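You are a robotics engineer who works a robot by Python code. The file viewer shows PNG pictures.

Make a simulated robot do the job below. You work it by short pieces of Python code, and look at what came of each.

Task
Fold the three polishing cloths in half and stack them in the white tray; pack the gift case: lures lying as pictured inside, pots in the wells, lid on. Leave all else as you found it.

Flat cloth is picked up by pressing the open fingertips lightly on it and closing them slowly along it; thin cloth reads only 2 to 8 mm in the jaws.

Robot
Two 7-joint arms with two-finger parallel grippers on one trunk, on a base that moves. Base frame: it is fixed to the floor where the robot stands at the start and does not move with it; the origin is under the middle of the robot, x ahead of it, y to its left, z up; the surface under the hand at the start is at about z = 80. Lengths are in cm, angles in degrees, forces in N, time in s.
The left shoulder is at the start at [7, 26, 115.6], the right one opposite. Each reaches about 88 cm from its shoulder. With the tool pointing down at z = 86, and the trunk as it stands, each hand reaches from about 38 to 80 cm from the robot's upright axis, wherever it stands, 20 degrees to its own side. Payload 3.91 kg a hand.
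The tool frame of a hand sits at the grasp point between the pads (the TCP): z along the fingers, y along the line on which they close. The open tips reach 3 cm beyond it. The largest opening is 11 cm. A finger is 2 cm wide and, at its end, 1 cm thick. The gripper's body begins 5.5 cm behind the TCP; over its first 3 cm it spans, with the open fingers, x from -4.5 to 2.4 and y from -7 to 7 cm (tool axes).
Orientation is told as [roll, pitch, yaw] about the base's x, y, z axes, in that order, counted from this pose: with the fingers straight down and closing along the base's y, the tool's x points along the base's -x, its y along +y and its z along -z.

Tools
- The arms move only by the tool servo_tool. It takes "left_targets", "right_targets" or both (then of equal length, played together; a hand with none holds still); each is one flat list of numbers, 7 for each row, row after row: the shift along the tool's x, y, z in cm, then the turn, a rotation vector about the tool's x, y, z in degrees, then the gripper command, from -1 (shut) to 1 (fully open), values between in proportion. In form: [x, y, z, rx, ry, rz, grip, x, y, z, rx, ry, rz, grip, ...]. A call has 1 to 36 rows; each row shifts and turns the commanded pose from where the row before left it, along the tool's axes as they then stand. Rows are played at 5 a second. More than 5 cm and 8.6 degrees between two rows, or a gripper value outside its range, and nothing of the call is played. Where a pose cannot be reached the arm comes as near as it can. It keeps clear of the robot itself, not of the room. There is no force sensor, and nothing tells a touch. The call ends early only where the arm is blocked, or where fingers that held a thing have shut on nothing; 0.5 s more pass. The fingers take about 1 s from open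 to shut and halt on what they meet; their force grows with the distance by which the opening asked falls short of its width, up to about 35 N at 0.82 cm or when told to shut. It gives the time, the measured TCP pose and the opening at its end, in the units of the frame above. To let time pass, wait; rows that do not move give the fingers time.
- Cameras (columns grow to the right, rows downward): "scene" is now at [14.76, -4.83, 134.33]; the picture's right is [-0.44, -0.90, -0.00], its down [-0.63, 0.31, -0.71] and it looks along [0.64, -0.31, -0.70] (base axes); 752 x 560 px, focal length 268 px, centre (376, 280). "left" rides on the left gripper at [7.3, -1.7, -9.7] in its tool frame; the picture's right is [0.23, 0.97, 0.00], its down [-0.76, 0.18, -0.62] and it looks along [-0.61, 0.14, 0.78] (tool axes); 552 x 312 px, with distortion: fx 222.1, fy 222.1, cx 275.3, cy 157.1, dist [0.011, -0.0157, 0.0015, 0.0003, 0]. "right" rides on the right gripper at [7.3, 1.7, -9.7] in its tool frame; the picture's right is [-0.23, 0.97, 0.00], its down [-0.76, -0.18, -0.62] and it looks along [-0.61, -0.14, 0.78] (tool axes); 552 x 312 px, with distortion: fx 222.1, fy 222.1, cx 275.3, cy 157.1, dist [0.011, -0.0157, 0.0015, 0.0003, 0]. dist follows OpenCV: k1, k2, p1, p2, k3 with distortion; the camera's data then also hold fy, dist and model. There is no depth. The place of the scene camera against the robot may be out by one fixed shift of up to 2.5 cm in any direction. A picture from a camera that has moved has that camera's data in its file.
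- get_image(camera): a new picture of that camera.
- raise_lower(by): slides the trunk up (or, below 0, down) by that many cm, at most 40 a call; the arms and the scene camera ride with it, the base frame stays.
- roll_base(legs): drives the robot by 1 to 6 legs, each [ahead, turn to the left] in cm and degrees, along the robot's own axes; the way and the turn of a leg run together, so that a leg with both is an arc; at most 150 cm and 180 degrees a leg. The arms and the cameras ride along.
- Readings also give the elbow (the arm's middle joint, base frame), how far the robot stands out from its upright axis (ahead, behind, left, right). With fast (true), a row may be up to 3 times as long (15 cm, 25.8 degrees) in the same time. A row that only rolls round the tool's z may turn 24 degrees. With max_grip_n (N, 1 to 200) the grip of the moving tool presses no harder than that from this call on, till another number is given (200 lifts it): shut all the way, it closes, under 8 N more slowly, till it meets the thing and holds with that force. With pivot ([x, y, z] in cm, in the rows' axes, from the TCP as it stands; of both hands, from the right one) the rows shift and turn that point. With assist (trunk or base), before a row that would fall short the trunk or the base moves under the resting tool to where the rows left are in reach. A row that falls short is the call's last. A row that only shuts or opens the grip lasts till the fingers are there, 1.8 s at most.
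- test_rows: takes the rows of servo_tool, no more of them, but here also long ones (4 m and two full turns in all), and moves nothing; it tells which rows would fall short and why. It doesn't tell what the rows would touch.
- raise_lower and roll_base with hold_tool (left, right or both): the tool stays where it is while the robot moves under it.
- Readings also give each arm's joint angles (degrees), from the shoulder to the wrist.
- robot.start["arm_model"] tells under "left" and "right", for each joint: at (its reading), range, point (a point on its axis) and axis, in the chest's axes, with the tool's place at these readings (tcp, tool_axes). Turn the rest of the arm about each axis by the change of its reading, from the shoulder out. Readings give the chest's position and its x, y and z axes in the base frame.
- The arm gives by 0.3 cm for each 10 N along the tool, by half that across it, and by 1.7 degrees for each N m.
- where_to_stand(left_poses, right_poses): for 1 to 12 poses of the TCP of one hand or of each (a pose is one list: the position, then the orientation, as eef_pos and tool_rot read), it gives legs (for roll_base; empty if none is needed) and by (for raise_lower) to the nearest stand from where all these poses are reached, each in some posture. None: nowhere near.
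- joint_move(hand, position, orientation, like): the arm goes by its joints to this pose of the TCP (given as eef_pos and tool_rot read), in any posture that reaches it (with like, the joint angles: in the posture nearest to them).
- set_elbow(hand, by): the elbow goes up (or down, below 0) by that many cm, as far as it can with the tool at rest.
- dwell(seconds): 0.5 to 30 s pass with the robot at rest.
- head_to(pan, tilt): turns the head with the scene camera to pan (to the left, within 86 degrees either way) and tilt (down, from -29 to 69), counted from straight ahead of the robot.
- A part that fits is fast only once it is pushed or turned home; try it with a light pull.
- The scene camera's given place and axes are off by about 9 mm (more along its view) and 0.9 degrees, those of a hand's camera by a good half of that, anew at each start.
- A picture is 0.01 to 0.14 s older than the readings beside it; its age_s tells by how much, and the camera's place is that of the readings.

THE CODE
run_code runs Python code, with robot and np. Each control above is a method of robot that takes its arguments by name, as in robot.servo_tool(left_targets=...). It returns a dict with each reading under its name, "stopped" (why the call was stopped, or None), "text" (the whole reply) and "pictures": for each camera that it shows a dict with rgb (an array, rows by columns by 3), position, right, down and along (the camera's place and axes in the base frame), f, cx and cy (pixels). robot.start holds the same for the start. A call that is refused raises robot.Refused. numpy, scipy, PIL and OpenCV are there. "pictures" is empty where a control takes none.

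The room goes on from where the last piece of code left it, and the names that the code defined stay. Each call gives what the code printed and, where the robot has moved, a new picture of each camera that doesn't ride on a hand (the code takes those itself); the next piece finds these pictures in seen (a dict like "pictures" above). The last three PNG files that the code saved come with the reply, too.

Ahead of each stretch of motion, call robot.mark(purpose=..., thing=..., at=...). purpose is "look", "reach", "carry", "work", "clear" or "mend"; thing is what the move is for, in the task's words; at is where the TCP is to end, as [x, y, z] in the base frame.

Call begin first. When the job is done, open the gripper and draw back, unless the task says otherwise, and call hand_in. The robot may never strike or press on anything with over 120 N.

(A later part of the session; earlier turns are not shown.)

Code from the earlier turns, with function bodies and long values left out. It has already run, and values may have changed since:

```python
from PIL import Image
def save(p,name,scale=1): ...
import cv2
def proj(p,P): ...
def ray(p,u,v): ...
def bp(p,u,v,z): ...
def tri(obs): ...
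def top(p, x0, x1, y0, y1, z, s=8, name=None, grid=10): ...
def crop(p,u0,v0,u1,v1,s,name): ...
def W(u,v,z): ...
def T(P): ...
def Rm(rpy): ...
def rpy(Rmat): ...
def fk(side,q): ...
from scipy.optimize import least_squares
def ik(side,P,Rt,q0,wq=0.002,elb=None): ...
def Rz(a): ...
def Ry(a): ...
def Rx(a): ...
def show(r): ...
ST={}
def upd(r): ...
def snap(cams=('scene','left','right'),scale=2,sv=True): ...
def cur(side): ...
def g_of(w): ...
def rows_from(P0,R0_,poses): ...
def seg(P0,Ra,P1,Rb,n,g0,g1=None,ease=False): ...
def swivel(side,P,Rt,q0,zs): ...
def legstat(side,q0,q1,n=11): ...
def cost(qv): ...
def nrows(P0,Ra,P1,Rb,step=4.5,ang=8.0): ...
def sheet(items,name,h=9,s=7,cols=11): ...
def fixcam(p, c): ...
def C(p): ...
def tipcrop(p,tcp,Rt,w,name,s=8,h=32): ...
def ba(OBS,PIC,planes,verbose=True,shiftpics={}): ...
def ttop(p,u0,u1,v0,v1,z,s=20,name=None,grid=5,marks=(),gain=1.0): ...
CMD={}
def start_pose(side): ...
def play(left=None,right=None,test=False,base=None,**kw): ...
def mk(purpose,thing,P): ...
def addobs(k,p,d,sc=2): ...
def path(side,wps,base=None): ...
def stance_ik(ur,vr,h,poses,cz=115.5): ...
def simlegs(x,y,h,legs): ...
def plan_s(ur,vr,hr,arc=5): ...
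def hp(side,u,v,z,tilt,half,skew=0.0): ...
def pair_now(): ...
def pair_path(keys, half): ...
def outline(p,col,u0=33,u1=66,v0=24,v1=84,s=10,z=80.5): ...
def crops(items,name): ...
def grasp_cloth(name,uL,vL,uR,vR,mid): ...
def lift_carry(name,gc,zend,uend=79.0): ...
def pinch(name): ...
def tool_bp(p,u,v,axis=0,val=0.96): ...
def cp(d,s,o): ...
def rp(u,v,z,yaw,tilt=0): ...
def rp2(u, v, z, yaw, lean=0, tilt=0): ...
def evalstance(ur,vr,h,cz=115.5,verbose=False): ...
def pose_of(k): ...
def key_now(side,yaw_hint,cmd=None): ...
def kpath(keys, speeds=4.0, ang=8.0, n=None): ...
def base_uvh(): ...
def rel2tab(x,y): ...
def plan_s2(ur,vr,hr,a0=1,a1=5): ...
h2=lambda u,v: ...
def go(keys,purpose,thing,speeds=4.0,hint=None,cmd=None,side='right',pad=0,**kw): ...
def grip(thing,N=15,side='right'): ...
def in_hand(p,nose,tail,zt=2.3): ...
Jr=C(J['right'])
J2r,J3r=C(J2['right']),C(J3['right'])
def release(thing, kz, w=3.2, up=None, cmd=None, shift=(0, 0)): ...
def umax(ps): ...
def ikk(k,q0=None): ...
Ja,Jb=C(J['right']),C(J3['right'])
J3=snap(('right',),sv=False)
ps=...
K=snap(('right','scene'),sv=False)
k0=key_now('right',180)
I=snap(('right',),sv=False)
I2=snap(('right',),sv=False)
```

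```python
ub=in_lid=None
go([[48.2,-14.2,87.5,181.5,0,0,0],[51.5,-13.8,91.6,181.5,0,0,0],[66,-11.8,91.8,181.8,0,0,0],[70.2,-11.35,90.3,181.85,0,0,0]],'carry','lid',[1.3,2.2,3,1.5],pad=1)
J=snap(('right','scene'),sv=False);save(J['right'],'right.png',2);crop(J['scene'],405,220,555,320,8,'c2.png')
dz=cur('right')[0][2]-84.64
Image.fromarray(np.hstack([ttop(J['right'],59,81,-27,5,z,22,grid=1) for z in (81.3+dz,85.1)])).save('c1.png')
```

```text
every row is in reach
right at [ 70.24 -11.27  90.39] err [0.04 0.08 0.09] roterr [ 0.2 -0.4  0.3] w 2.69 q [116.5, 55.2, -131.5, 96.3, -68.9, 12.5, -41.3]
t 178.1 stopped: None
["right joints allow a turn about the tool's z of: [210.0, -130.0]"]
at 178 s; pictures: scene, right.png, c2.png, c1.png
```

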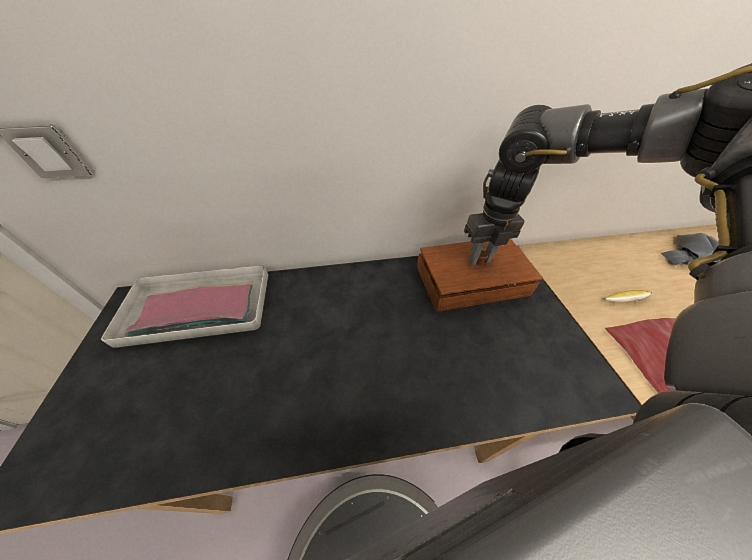

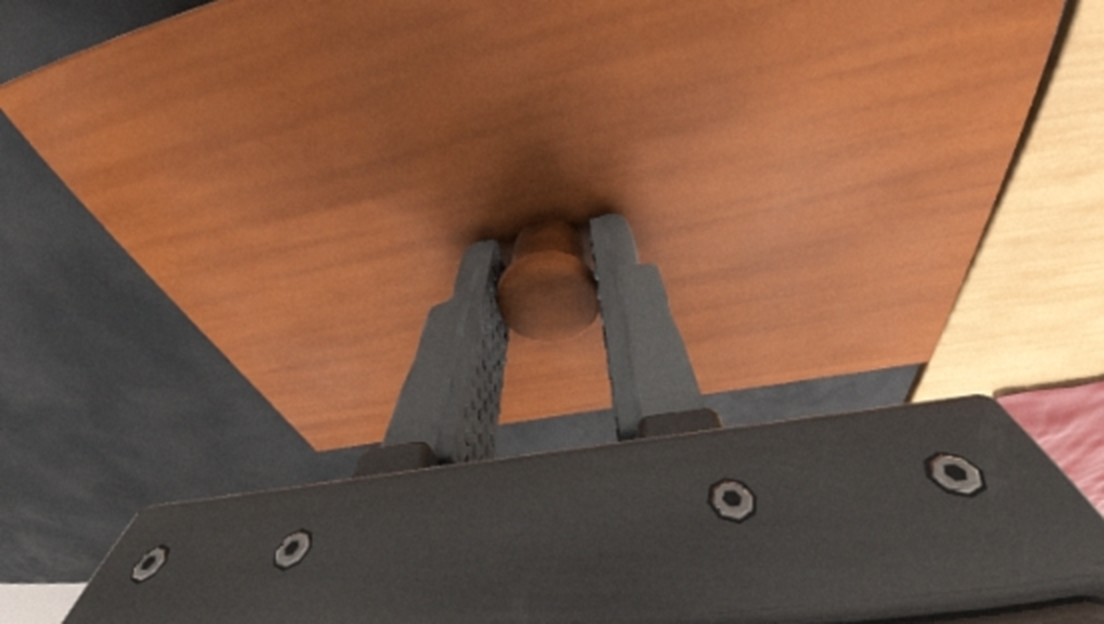

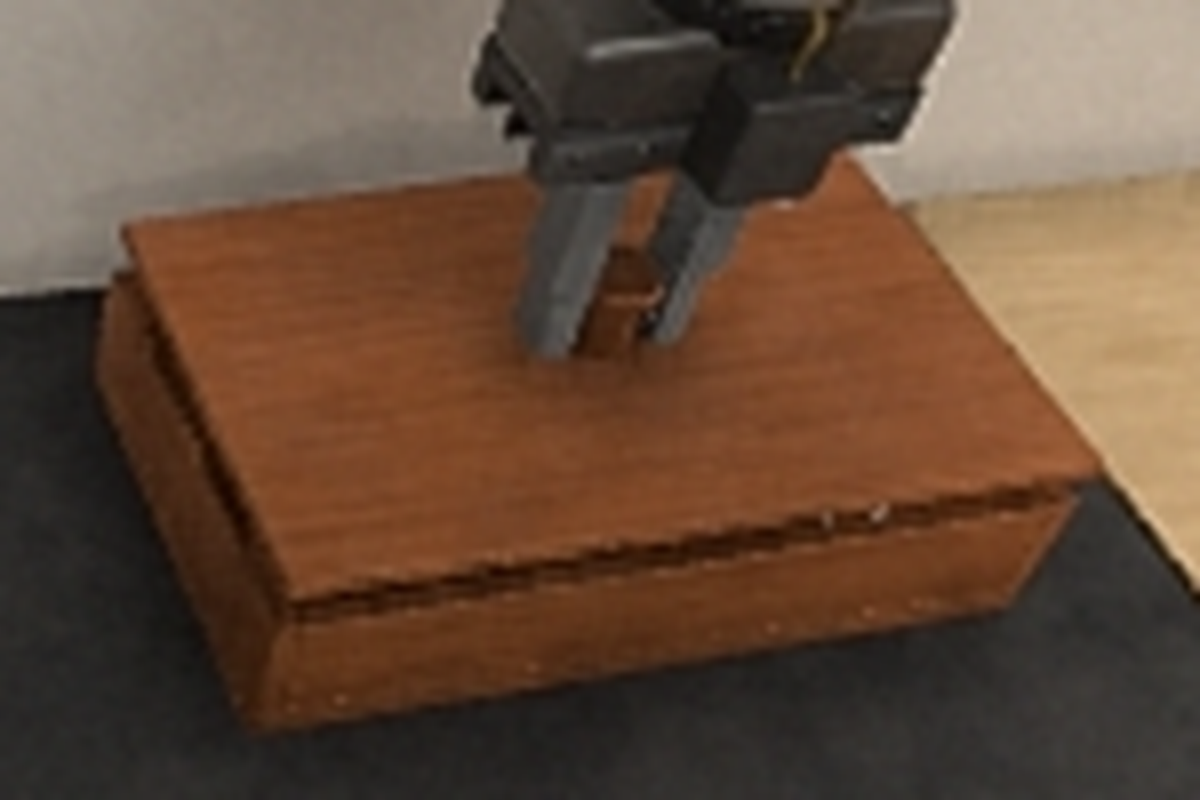

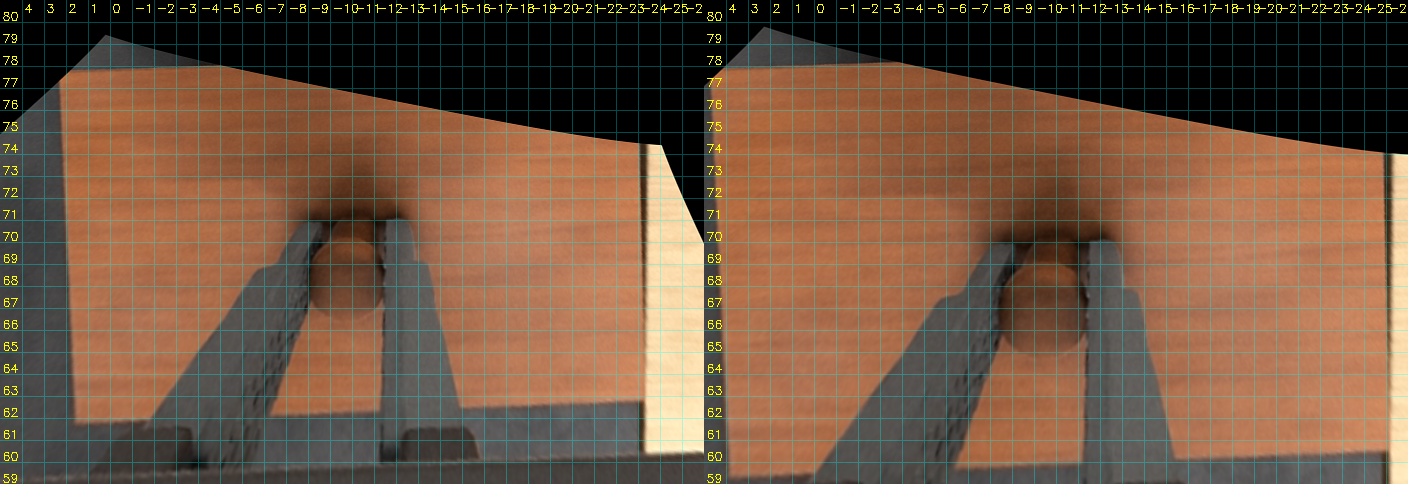

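```python
J3c=C(J3['right'])
x,e=tri([(J3c,*h2(743,392)),(Ja,*h2(938,293)),(Jb,*h2(1014,347))]);print('FR',np.round(T(x),2),np.abs(e).max())
x,e=tri([(J3c,*h2(218,474)),(Jr,*h2(790,326)),(J2r,*h2(821,385))]);print('NR',np.round(T(x),2),np.abs(e).max())
for z in (85.1,85.3,85.5):
    print(z,'FR',np.round(T(bp(J3c,*h2(743,392),z)),2),np.round(T(bp(Ja,*h2(938,293),z)),2),'NR',np.round(T(bp(J3c,*h2(218,474),z)),2),np.round(T(bp(J2r,*h2(821,385),z)),2),'NL',np.round(T(bp(J2r,*h2(234,473),z)),2),np.round(T(bp(Jr,*h2(246,419),z)),2))
Jn=C(J['right'])
for zl in (81.2,81.35,81.5):
    z=zl+dz
    print(zl,'lid NL',np.round(T(bp(Jn,*h2(315,451),z)),2),'NR',np.round(T(bp(Jn,*h2(929,361),z)),2),'left',np.round(T(bp(Jn,*h2(2,108),z)),2),'far',np.round(T(bp(Jn,*h2(100,42),z)),2),'right',np.round(T(bp(Jn,*h2(1064,2),z)),2))
print(np.round(key_now('right',180),2))
```

```text
FR [ 78.7  -23.88  85.22] 0.4
NR [ 61.89 -25.05  84.4 ] 1.4
85.1 FR [ 78.73 -23.97  85.1 ] [ 78.8  -23.93  85.1 ] NR [ 62.69 -24.47  85.1 ] [ 62.74 -24.68  85.1 ] NL [61.86  1.29 85.1 ] [61.74  1.51 85.1 ]
85.3 FR [ 78.67 -23.84  85.3 ] [ 78.65 -23.83  85.3 ] NR [ 62.93 -24.33  85.3 ] [ 62.99 -24.56  85.3 ] NL [62.12  0.98 85.3 ] [61.95  1.25 85.3 ]
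85.5 FR [ 78.61 -23.71  85.5 ] [ 78.5  -23.73  85.5 ] NR [ 63.17 -24.19  85.5 ] [ 63.24 -24.43  85.5 ] NL [62.39  0.66 85.5 ] [62.15  0.98 85.5 ]
81.2 lid NL [61.65  1.75 86.95] NR [ 62.68 -24.42  86.95] left [77.29  2.37 86.95] far [77.93 -1.6  86.95] right [ 74.41 -24.15  86.95]
81.35 lid NL [61.84  1.57 87.1 ] NR [ 62.86 -24.27  87.1 ] left [77.29  2.19 87.1 ] far [77.92 -1.73 87.1 ] right [ 74.45 -24.01  87.1 ]
81.5 lid NL [62.03  1.39 87.25] NR [ 63.03 -24.13  87.25] left [77.29  2.   87.25] far [77.91 -1.87 87.25] right [ 74.48 -23.87  87.25]
[ 70.24 -11.27  90.39 182.1    0.29   0.31   0.  ]
at 178 s; pictures: none, as the robot has not moved
```

```python
go([[70.22,-11.5,90.0,181.9,0,0,0],[70.22,-11.5,88.9,181.9,0,0,0]],'carry','lid',[0.35,0.3],pad=1)
J2=snap(('right','scene'),sv=False);save(J2['right'],'right.png',2);crop(J2['scene'],405,220,555,320,8,'c2.png')
```

```text
every row is in reach
right at [ 70.16 -11.43  89.45] err [-0.06  0.07  0.55] roterr [-0.3  0.1 -0.1] w 2.69 q [113.1, 55.7, -128.2, 95.0, -70.4, 11.0, -42.1]
t 179.4 stopped: None
["right joints allow a turn about the tool's z of: [210.0, -130.0]"]
at 179 s; pictures: scene, right.png, c2.png
```

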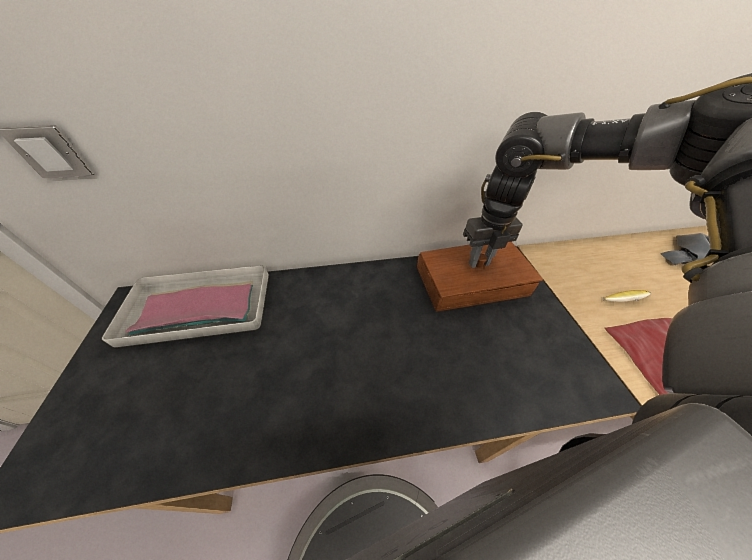

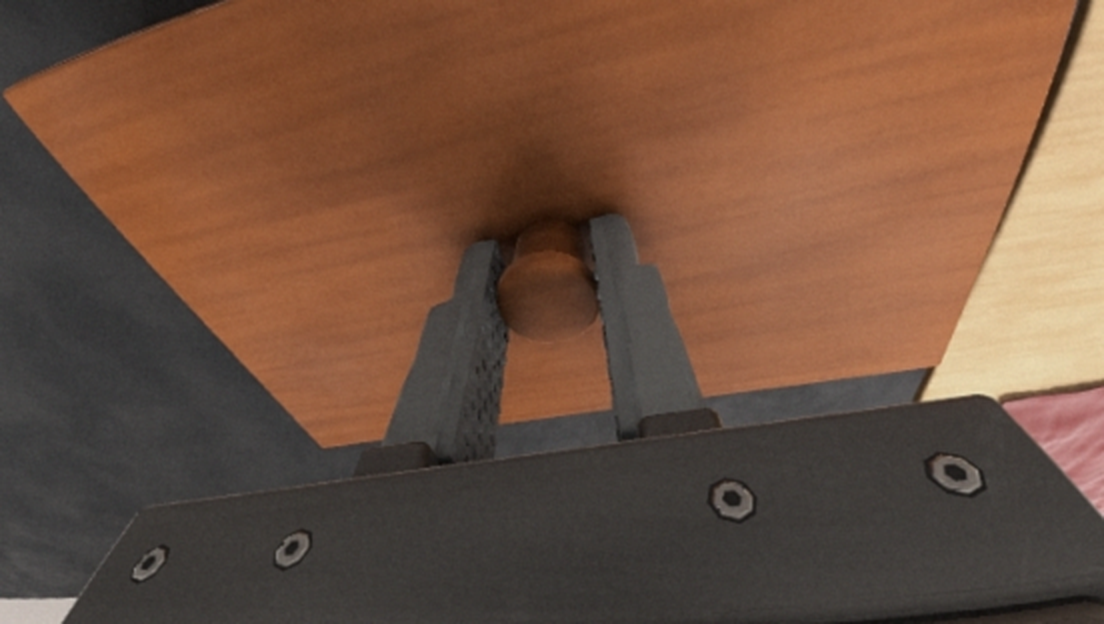

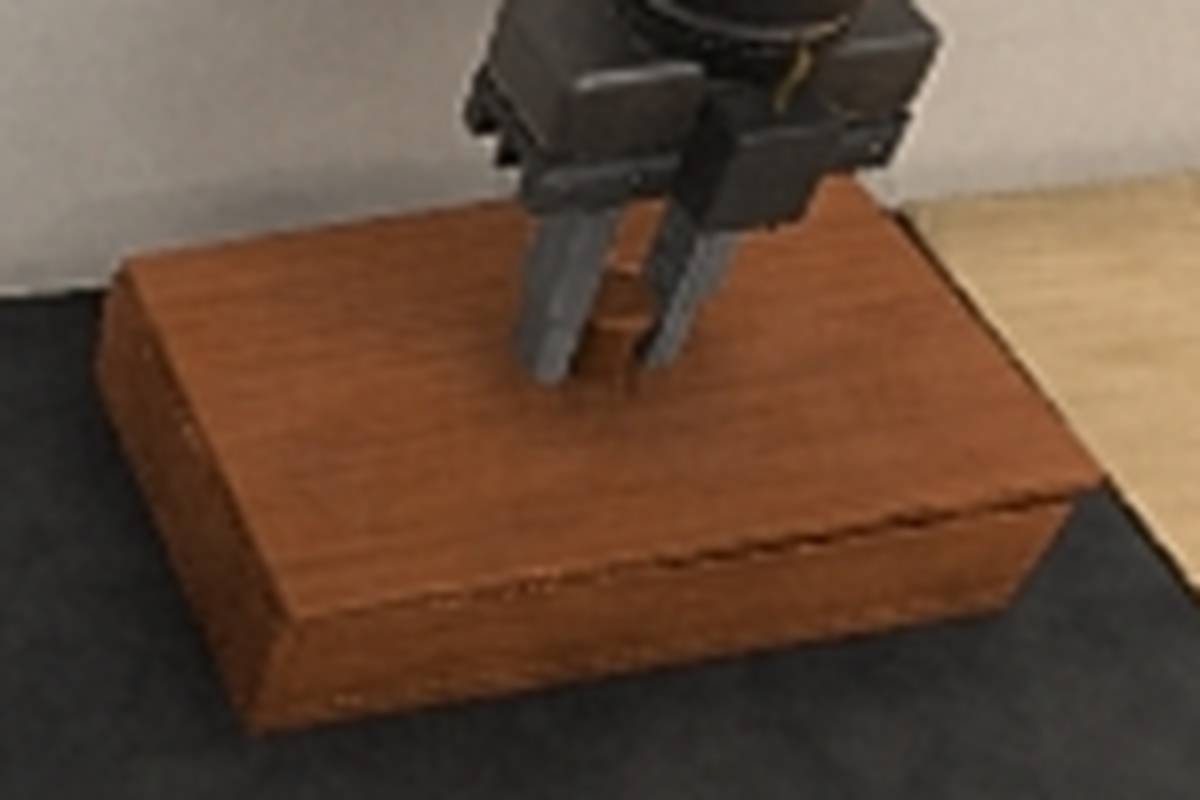

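```python
def edge_pts(p,a,b,n=12,hw=4):
    # sub-pixel edge between two 2x points, on the red-minus-blue channel
    im=cv2.GaussianBlur((p['rgb'][...,0].astype(np.float32)-p['rgb'][...,1]*1.15),(0,0),0.8)
    a=np.array(h2(*a));b=np.array(h2(*b));d=(b-a)/np.linalg.norm(b-a);nr=np.array([-d[1],d[0]]);o=[]
    for s in np.linspace(0.06,0.94,n):
        c=a+(b-a)*s;t=np.arange(-hw,hw+.01,.1);xy=(c+t[:,None]*nr).astype(np.float32)
        v=cv2.remap(im,xy[:,:1],xy[:,1:],cv2.INTER_CUBIC,borderMode=cv2.BORDER_REPLICATE).ravel();g=np.abs(np.gradient(cv2.GaussianBlur(v,(0,0),3).ravel()))
        o.append(c+t[g.argmax()]*nr)
    return np.array(o)
def fit_lid(p,edges,size=None,z=None,x0=(70.3,-11.3,86,2,0,0)):
    q=C(p);E_={k:[edge_pts(p,*ab) for ab in v] for k,v in edges.items()};Rt=Rz(-15)
    D={k:np.array([Rt.T@ray(q,*uv) for uv in np.vstack(v)]) for k,v in E_.items()};o=T(q['position'])
    def f(x):
        Rl=Rz(x[3])@Ry(x[4])@Rx(x[5]);e=[];oo=Rl.T@(o-x[:3])
        for k,dd in D.items():
            d=dd@Rl;P=oo+d*(-oo[2]/d[:,2:3])
            e.append({'F':P[:,0]-x[6]/2,'N':P[:,0]+x[6]/2,'L':P[:,1]-x[7]/2,'R':P[:,1]+x[7]/2}[k]/0.04)
        if size is not None: e.append((x[6:8]-size)/0.005)
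        if z is not None: e.append([(x[2]-z)/.005,x[4]/.02,x[5]/.02])
        return np.concatenate(e)
    s=least_squares(f,[*x0,15.85,25.75],loss='soft_l1');return np.round(s.x,2),round(float(np.sqrt((s.fun**2).mean())),2)
e0={'F':[((2,83),(212,2))],'L':[((2,108),(315,451))],'N':[((315,451),(380,442)),((505,423),(608,409)),((705,394),(929,361))],'R':[((929,361),(1064,2))]}
x,_=fit_lid(I2['right'],e0,z=81.4,x0=(48,-14,81.4,1.5,0,0));print(x,_);size=x[6:8]
print('hover',fit_lid(J['right'],e0,size))
e1={'F':[((5,93),(212,5))],'L':[((5,95),(323,447))],'N':[((323,447),(380,440)),((505,423),(608,410)),((705,397),(939,366))],'R':[((939,366),(1076,2))]}
print('now',fit_lid(J2['right'],e1,size))
```

```text
[ 47.95 -14.15  81.4    1.29   0.    -0.    15.9   25.88] 0.71
hover (array([ 70.26, -11.17,  87.16,   2.08,  -0.47,   0.2 ,  15.9 ,  25.88]), 0.75)
now (array([ 70.19, -11.43,  86.23,   2.05,   0.14,  -1.56,  15.9 ,  25.88]), 0.75)
at 179 s; pictures: none, as the robot has not moved
```

```python
ps=[(*pose_of(k),-1) for k in ([70.24,-11.45,89.3,181.9,0,0],[70.29,-11.33,89.3,181.9,0,0],[70.34,-11.2,89.25,181.9,0,0],[70.34,-11.2,89.0,181.9,0,0],[70.34,-11.2,88.8,181.9,0,0],[70.34,-11.2,88.8,181.9,0,0])]
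mk('work','lid',ps[-1][0])
play(right=ps,base={'right':CMD['right']})
J3=snap(('right','scene'),sv=False);save(J3['right'],'right.png',2);crop(J3['scene'],405,220,555,320,8,'c2.png')
```

```text
right at [ 70.18 -11.27  89.44] err [-0.16 -0.07  0.64] roterr [-0.2  0.1 -0.3] w 2.69 q [112.8, 55.4, -128.0, 94.8, -70.5, 11.2, -41.8]
t 180.7 stopped: None
["right joints allow a turn about the tool's z of: [210.0, -130.0]"]
at 181 s; pictures: scene, right.png, c2.png
```

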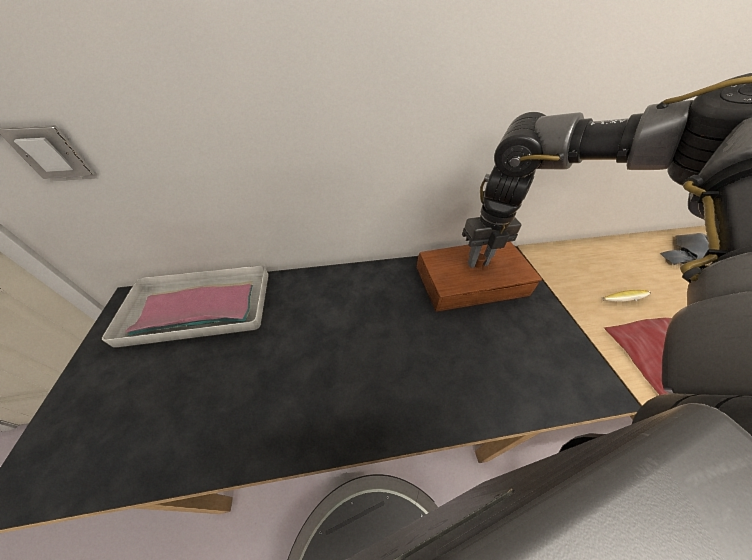

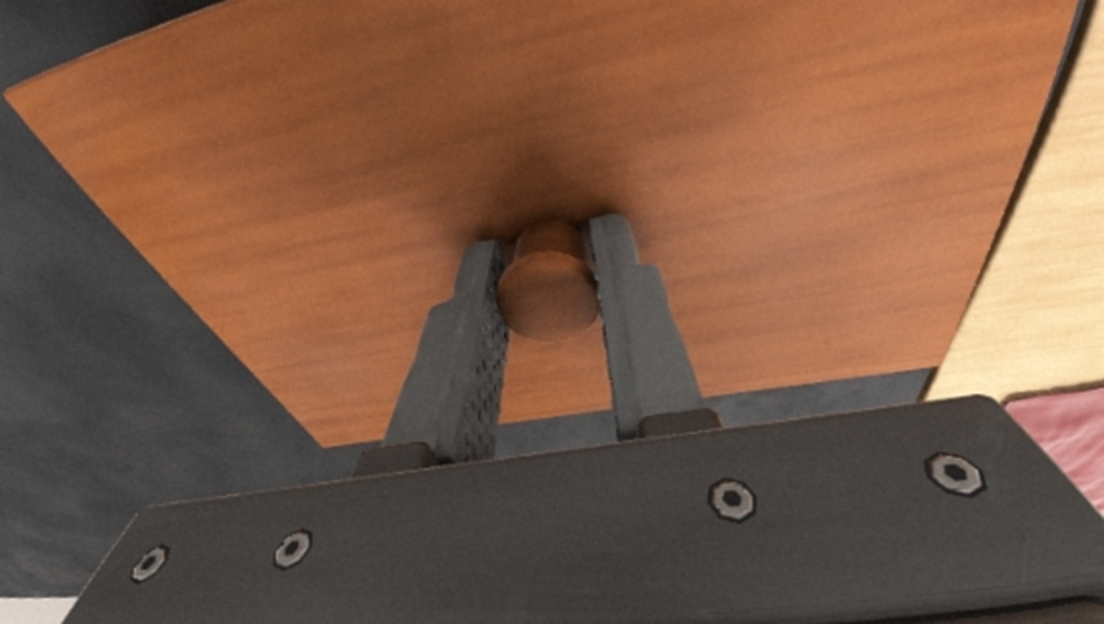

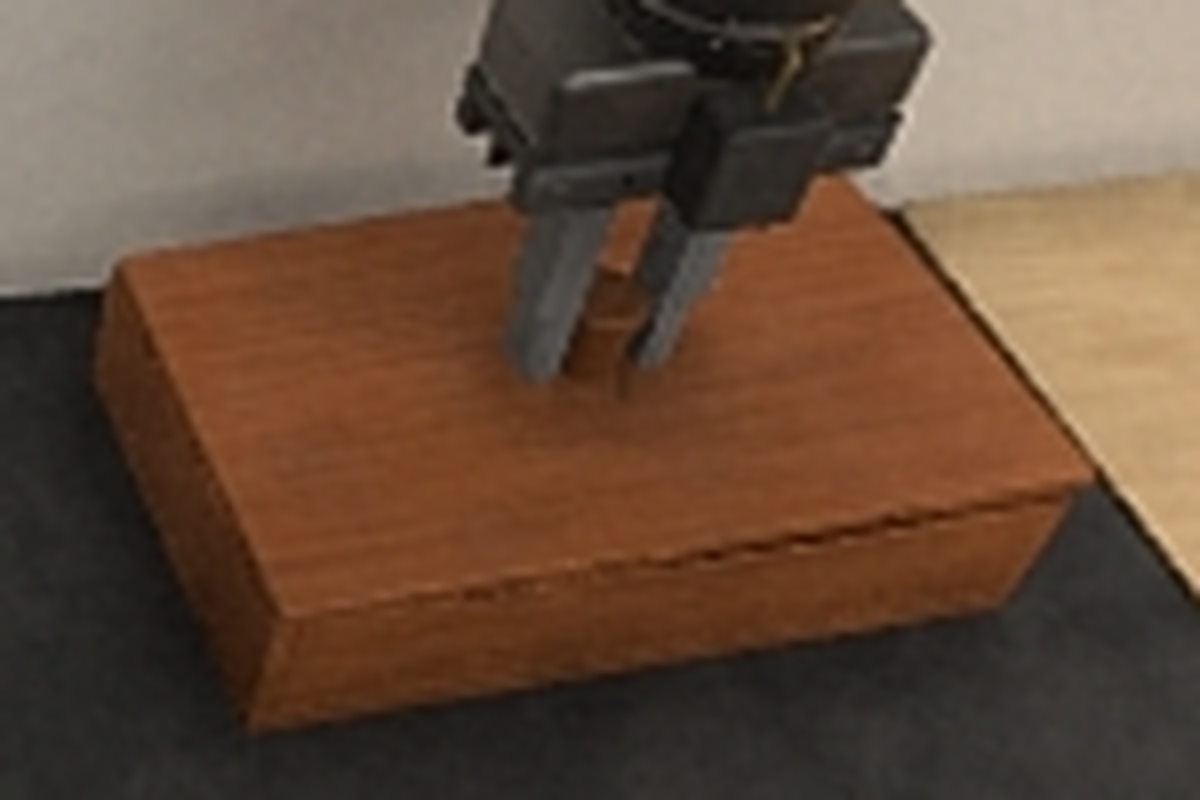

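```python
def fit_rect(q,edges,size,level=True,x0=(70.3,-11.3,85.2,2,0,0),hw=3):
    E_={k:[edge_pts(q,*ab,hw=hw) for ab in v] for k,v in edges.items()};Rt=Rz(-15)
    D={k:np.array([Rt.T@ray(q,*uv) for uv in np.vstack(v)]) for k,v in E_.items()};o=T(q['position'])
    def f(x):
        Rl=Rz(x[3])@Ry(x[4])@Rx(x[5]);e=[];oo=Rl.T@(o-x[:3])
        for k,dd in D.items():
            d=dd@Rl;P=oo+d*(-oo[2]/d[:,2:3])
            e.append({'F':P[:,0]-size[0]/2,'N':P[:,0]+size[0]/2,'L':P[:,1]-size[1]/2,'R':P[:,1]+size[1]/2}[k]/0.04)
        if level: e.append([x[4]/.02,x[5]/.02])
        return np.concatenate(e)
    s=least_squares(f,list(x0),loss='soft_l1');return np.round(s.x,2),round(float(np.sqrt((s.fun**2).mean())),2)
print('J',fit_rect(Jr,{'F':[((2,61),(135,3))],'L':[((2,150),(120,285)),((210,380),(246,419))],'N':[((246,419),(400,394)),((680,345),(790,326))],'R':[((790,326),(825,2))]},size))
print('J2',fit_rect(J2r,{'F':[((2,77),(195,3))],'L':[((2,277),(100,365)),((190,435),(234,473))],'N':[((234,473),(380,455)),((695,402),(821,385))],'R':[((821,385),(884,2))]},size))
e2={'F':[((5,93),(212,5))],'L':[((5,95),(323,447))],'N':[((323,447),(380,440)),((505,423),(608,410)),((705,397),(939,366))],'R':[((939,366),(1076,2))]}
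print('lid now',fit_rect(C(J3['right']),e2,size,False,(70.3,-11.3,86.2,2,0,0)))
acc=[snap(('scene',),sv=False)['scene'] for i in range(8)]
Sav=dict(acc[0]);Sav['rgb']=np.mean([a['rgb'] for a in acc],0).astype(np.uint8)
crops([(Sav,(412,244,452,314),12,1.6),(Sav,(500,238,550,308),12,1.6)],'c1.png')
```

```text
J (array([ 70.25, -11.51,  85.16,   1.78,   0.6 ,   0.04]), 5.87)
J2 (array([ 70.3 , -11.4 ,  85.15,   2.01,   0.01,  -0.01]), 0.9)
lid now (array([ 70.2 , -11.23,  86.21,   2.09,   0.39,  -1.69]), 0.8)
at 181 s; pictures: c1.png
```

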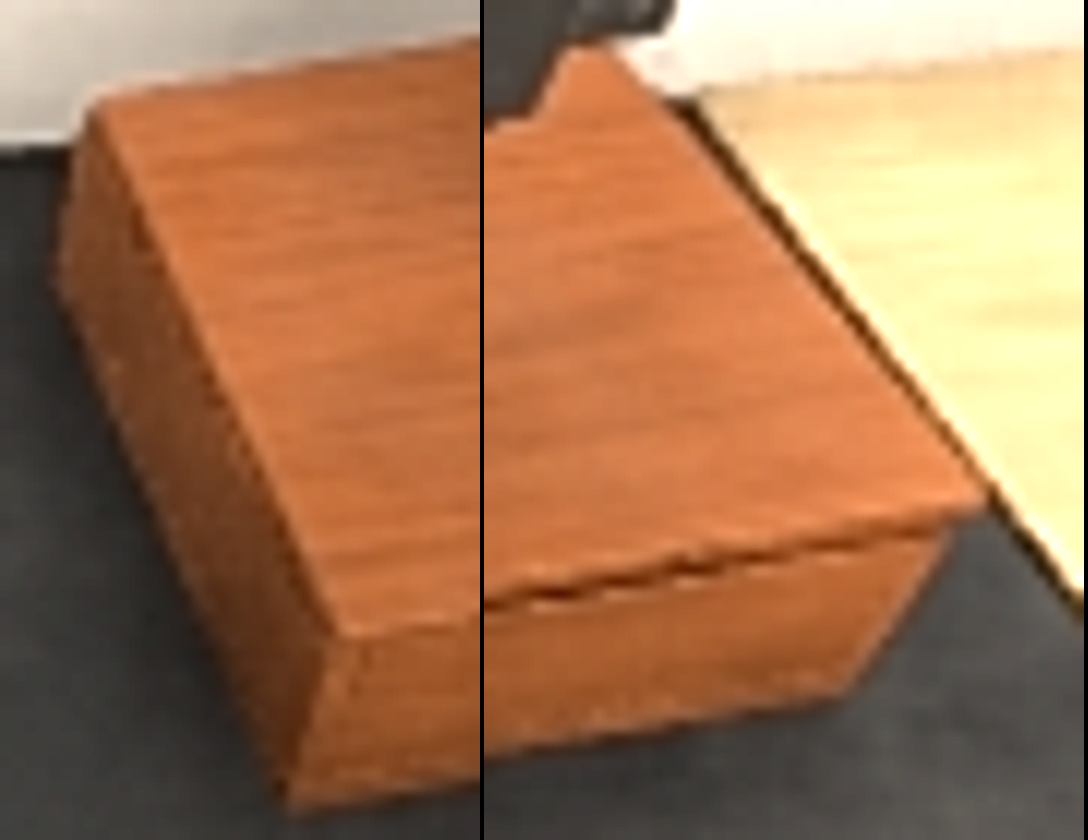

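```python
ps=[(*pose_of(k),-1) for k in ([70.3,-11.2,89.62,181.9,0,0],[70.3,-11.2,89.62,181.9,0,0],[70.33,-11.1,89.62,181.9,0,0],[70.35,-11.0,89.6,181.9,0,0],[70.35,-11.0,89.6,181.9,0,0],[70.35,-11.0,89.35,181.9,0,0],[70.35,-11.0,89.1,181.9,0,0],[70.35,-11.0,88.9,181.9,0,0],[70.35,-11.0,88.9,181.9,0,0])]
mk('mend','lid',ps[-1][0])
play(right=ps,base={'right':CMD['right']})
J4=snap(('right','scene'),sv=False);save(J4['right'],'right.png',2);crop(J4['scene'],405,220,555,320,8,'c2.png')
```

```text
right at [ 70.31 -11.11  89.06] err [-0.04 -0.11  0.16] roterr [ 0.4  0.1 -0.3] w 2.69 q [112.3, 55.6, -127.6, 94.8, -70.0, 11.2, -41.8]
t 182.6 stopped: None
["right joints allow a turn about the tool's z of: [210.0, -130.0]"]
at 183 s; pictures: scene, right.png, c2.png
```

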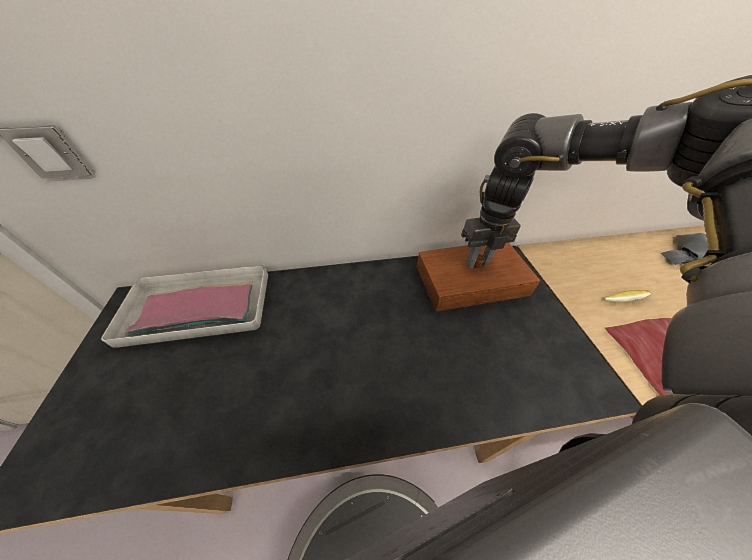

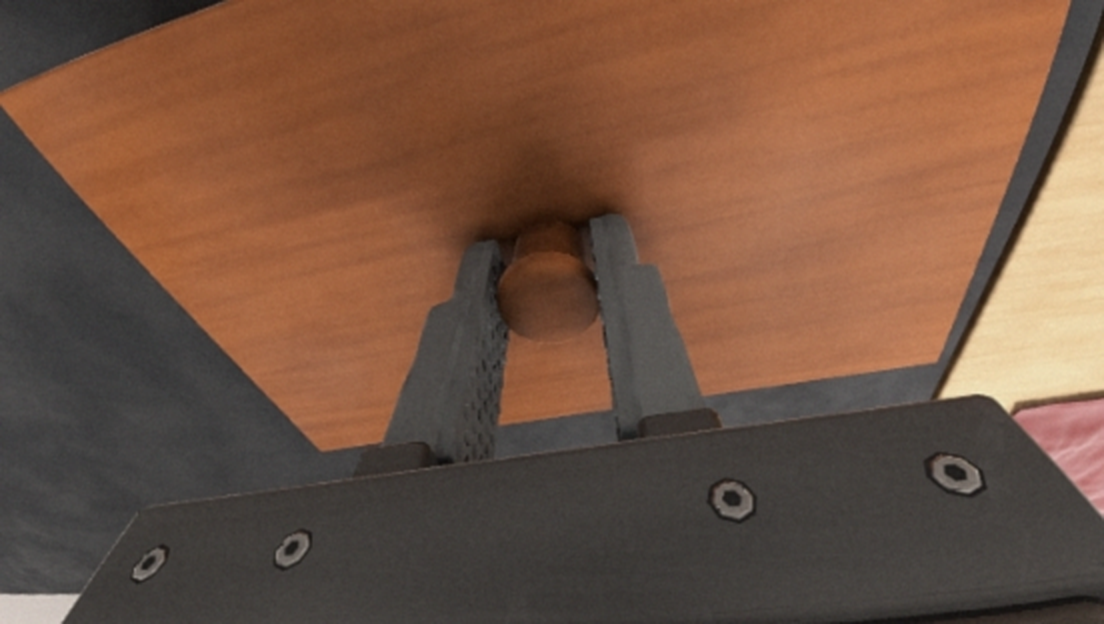

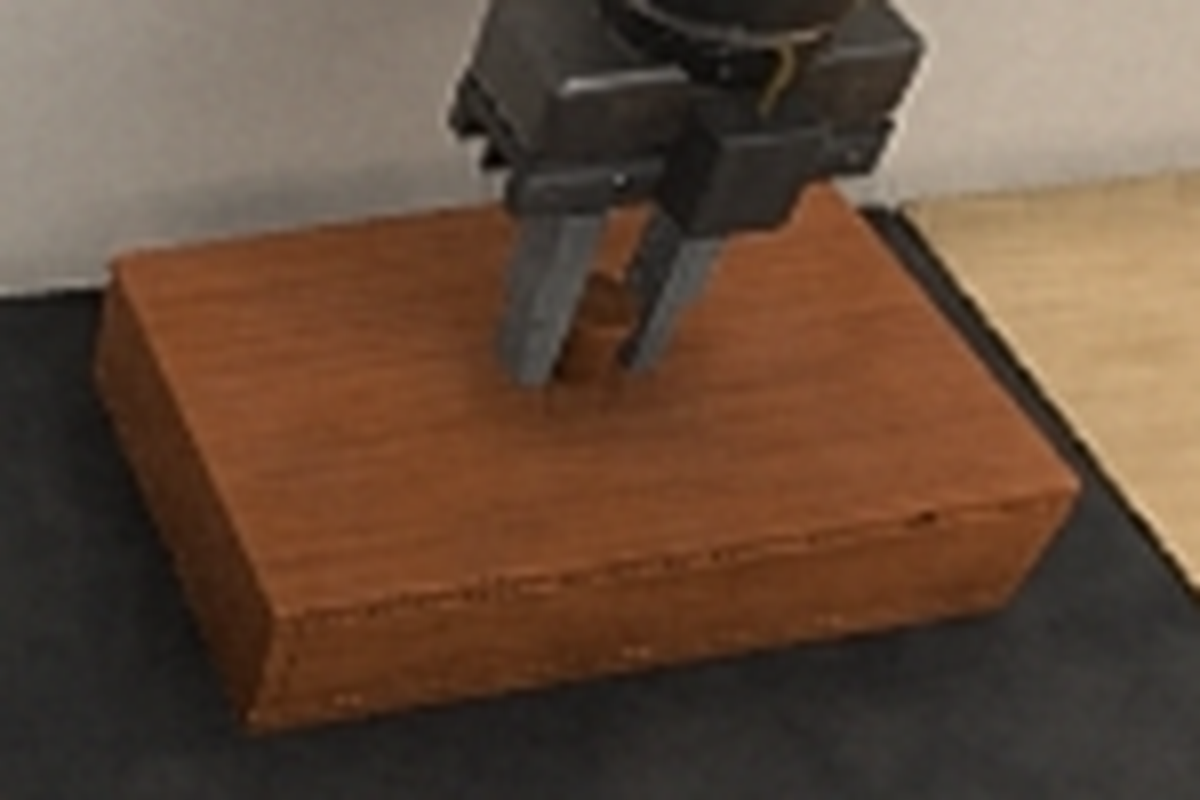

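```python
ps=[(*pose_of([70.33,-11.08,z,181.9,0,0]),-1) for z in (88.5,88.1,87.8,87.8)]
mk('work','lid',ps[-1][0])
play(right=ps,base={'right':CMD['right']})
J5=snap(('right','scene'),sv=False);save(J5['right'],'right.png',2);crop(J5['scene'],405,220,555,320,8,'c2.png')
e3={'F':[((2,91),(212,4))],'L':[((2,103),(321,451))],'N':[((321,451),(380,443)),((505,425),(608,411)),((705,396),(938,362))],'R':[((938,362),(1070,2))]}
for p in (J4,J5): print(fit_rect(C(p['right']),e3,size,False,(70.3,-11.3,86.2,2,0,0),hw=4))
```

```text
right at [ 70.29 -11.11  88.89] err [-0.04 -0.03  1.09] roterr [-0.3 -0.2 -0.4] w 2.72 q [111.8, 55.4, -127.5, 94.8, -69.8, 10.3, -41.5]
t 183.6 stopped: None
["right joints allow a turn about the tool's z of: [210.0, -130.0]"]
(array([ 70.3 , -11.03,  85.87,   2.12,   0.12,  -0.31]), 0.71)
(array([ 70.22, -11.29,  85.65,   1.4 ,   0.83,   0.38]), 2.34)
at 184 s; pictures: scene, right.png, c2.png
```

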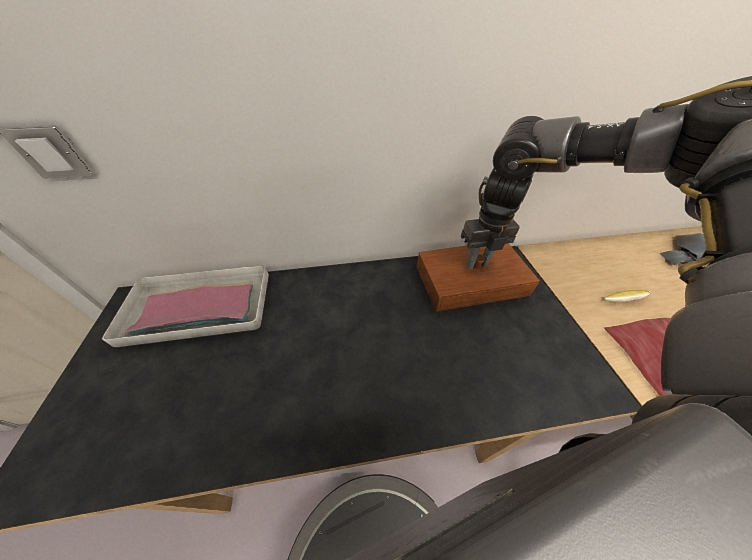

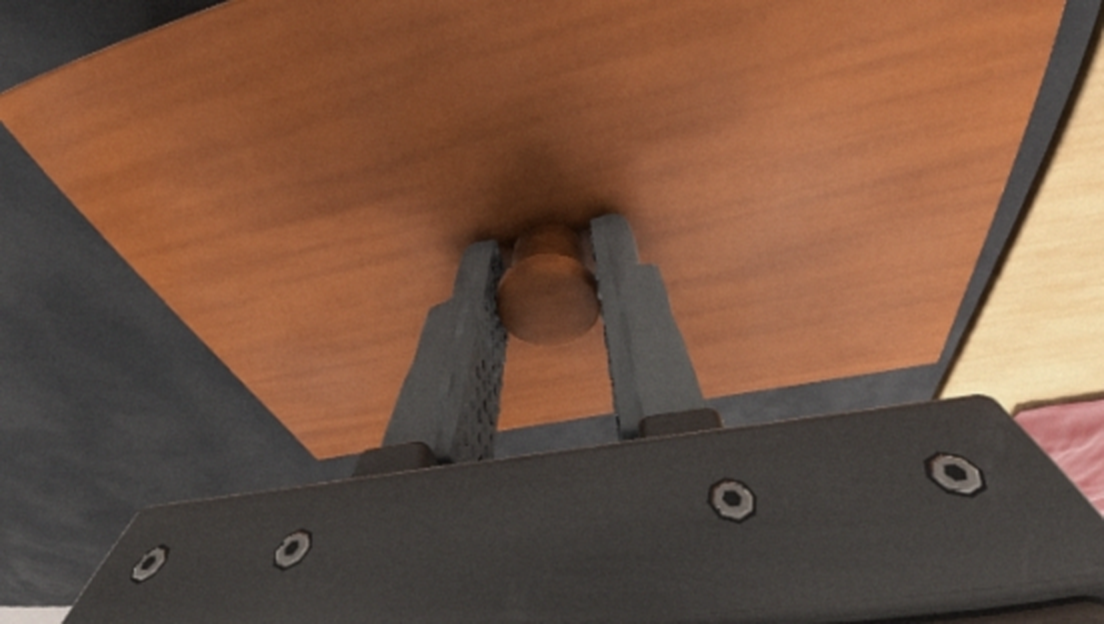

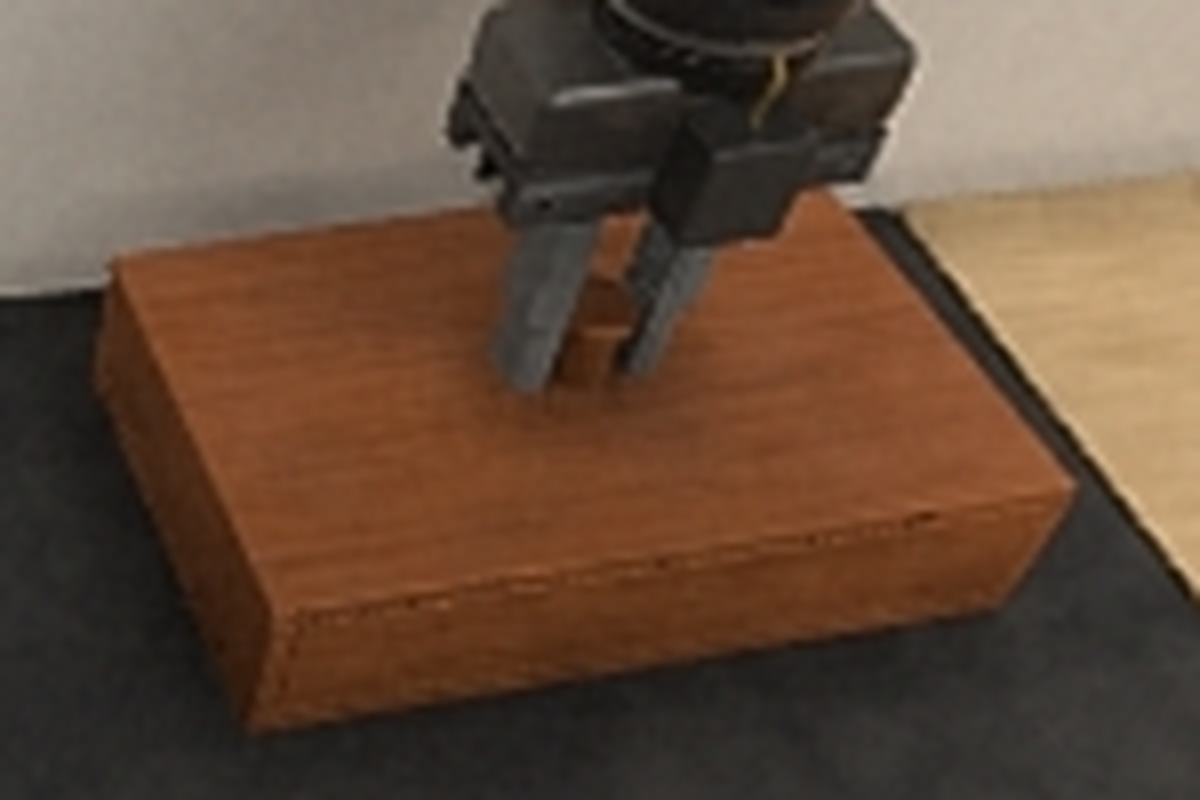

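```python
ps=[(*pose_of([70.33,-11.08,z,181.9,0,0]),-1) for z in (87.5,87.25,87.25)]
mk('work','lid',ps[-1][0])
play(right=ps,base={'right':CMD['right']})
zc_=cur('right')[0][2]
ps=[(*pose_of([70.31,-11.1,z,181.9,0,0]),-1) for z in (88.2,zc_+0.05,zc_+0.3,zc_+0.45,zc_+0.45)]
play(right=ps,base={'right':CMD['right']})
def sav(n=6):
    acc=[robot.get_image(camera='scene')['pictures']['scene'] for i in range(n)]
    p=dict(acc[0]);p['cam']='scene';p['rgb']=np.mean([a['rgb'] for a in acc],0).astype(np.uint8);return p
S6=sav();J6=snap(('right',),sv=False);save(J6['right'],'right.png',2)
crops([(J4['scene'],(410,236,548,316),5,1.5),(S6,(410,236,548,316),5,1.5)],'c1.png')
```

```text
right at [ 70.29 -11.1   88.88] err [-0.04 -0.02  1.63] roterr [-0.2 -0.4 -0.4] w 2.69 q [111.5, 55.4, -127.4, 94.4, -69.7, 10.4, -41.8]
t 184.2 stopped: None
["right joints allow a turn about the tool's z of: [210.0, -130.0]"]
right at [ 70.19 -11.16  89.33] err [-0.12 -0.06  0.  ] roterr [-0.1  0.2 -0.3] w 2.69 q [112.5, 55.7, -127.0, 95.2, -71.0, 10.8, -41.6]
t 185.9 stopped: None
["right joints allow a turn about the tool's z of: [210.0, -130.0]"]
at 186 s; pictures: scene, right.png, c1.png
```

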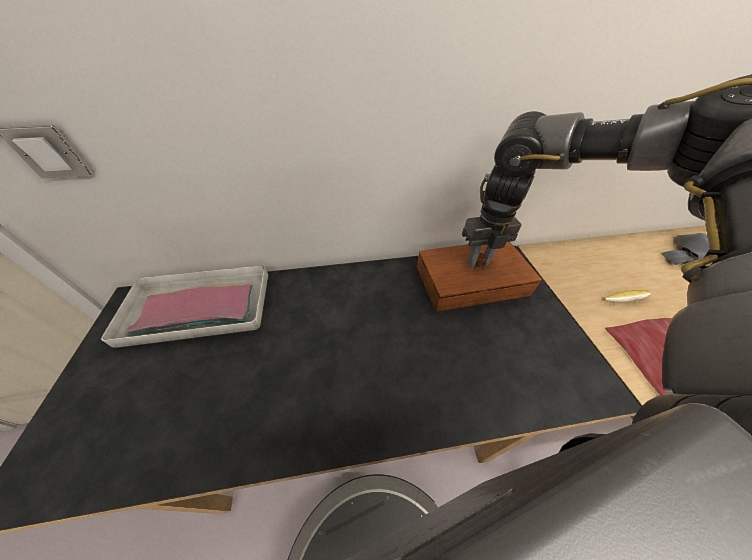

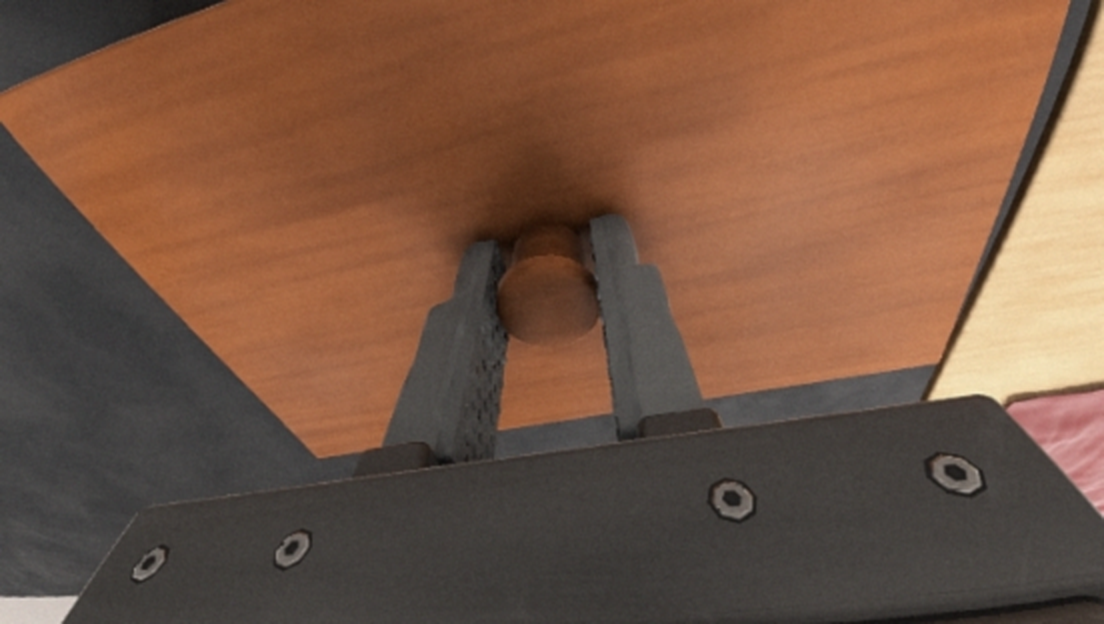

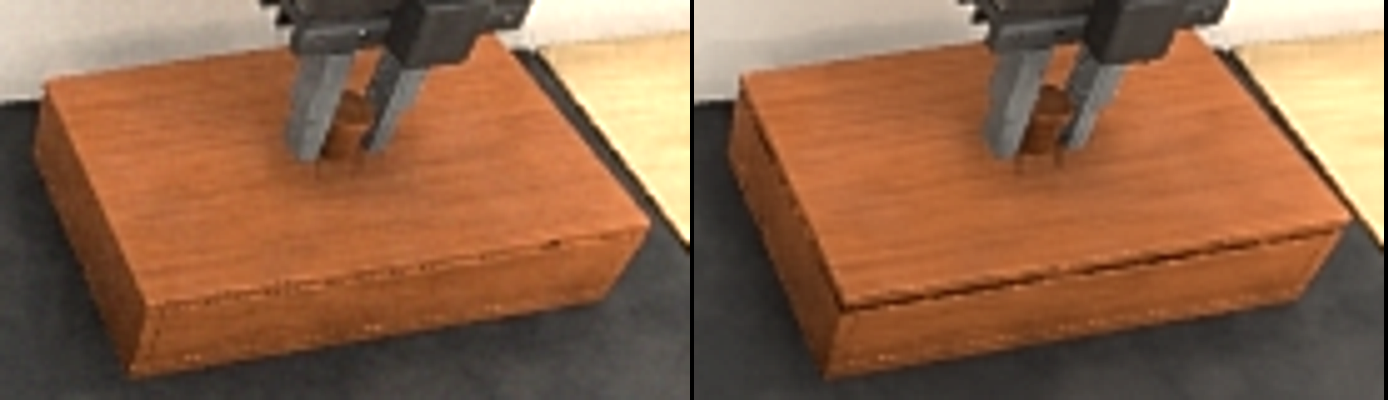

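```python
ps=[(*pose_of([70.36,-11.06,z,181.9,0,0]),-1) for z in (89.25,89.0,88.6,88.0,87.5,87.5)]
mk('work','lid',ps[-1][0])
play(right=ps,base={'right':CMD['right']})
S7=sav();crops([(S7,(410,236,548,316),8,1.5)],'c1.png')
```

```text
right at [ 70.29 -11.13  88.87] err [-0.07 -0.07  1.37] roterr [-0.  -0.1 -0.3] w 2.69 q [111.1, 55.5, -126.7, 94.1, -70.2, 10.5, -42.2]
t 187.2 stopped: None
["right joints allow a turn about the tool's z of: [210.0, -130.0]"]
at 187 s; pictures: scene, c1.png
```

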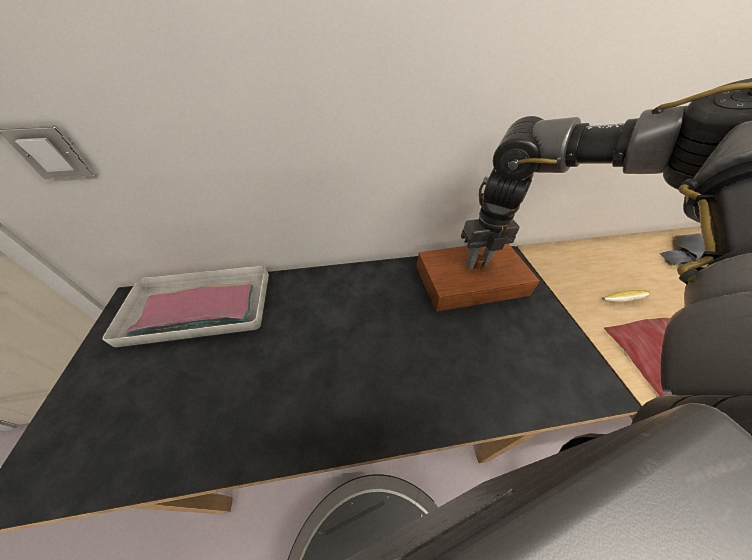

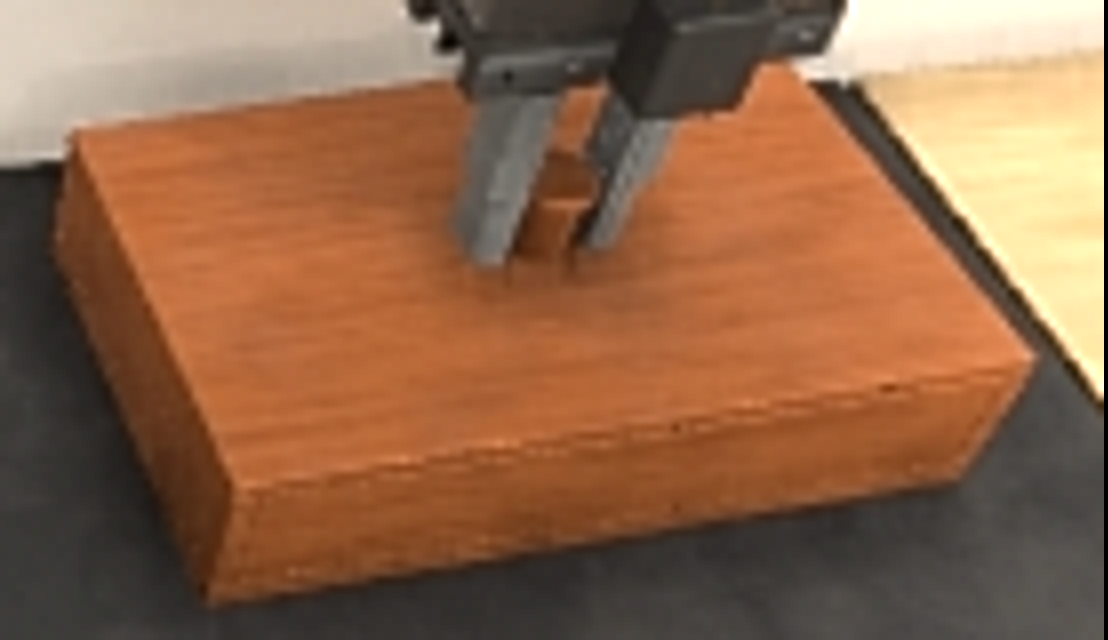

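```python
k=[70.33,-11.08,88.75,181.9,0,0,5]
P,Rr=pose_of(k);g=g_of(5)
ps=[(P,Rr,-1),(P,Rr,g),(P,Rr,g),(P,Rr,g)]+kpath([k,[69.8,-11.2,93,181.9,0,0,7],[58,-22,99,178,5,0,11]],[1.6,3.5])
b={'right':CMD['right']}
if play(right=ps,test=True,base=b):
    mk('clear','lid',ps[-1][0]);play(right=ps,base=b,max_grip_n=200)
S8=sav();save(S8,'scene.png',2)
crops([(S8,(410,236,548,316),6,1.4)],'c1.png');crops([(S8,(95,255,280,355),7,1.3)],'c2.png')
print(ST['left_width'],ST['right_width'])
```

```text
right hand would fall short: row 12 (row 12: joint 3, 5 at its end (1 is at the shoulder); short by 3.9 cm and 2.0 degrees; another posture of the arm reaches the last pose; with assist the robot looks for a place from which the rows are in reach)
11.0 2.69
at 187 s; pictures: scene, scene.png, c1.png, c2.png
```

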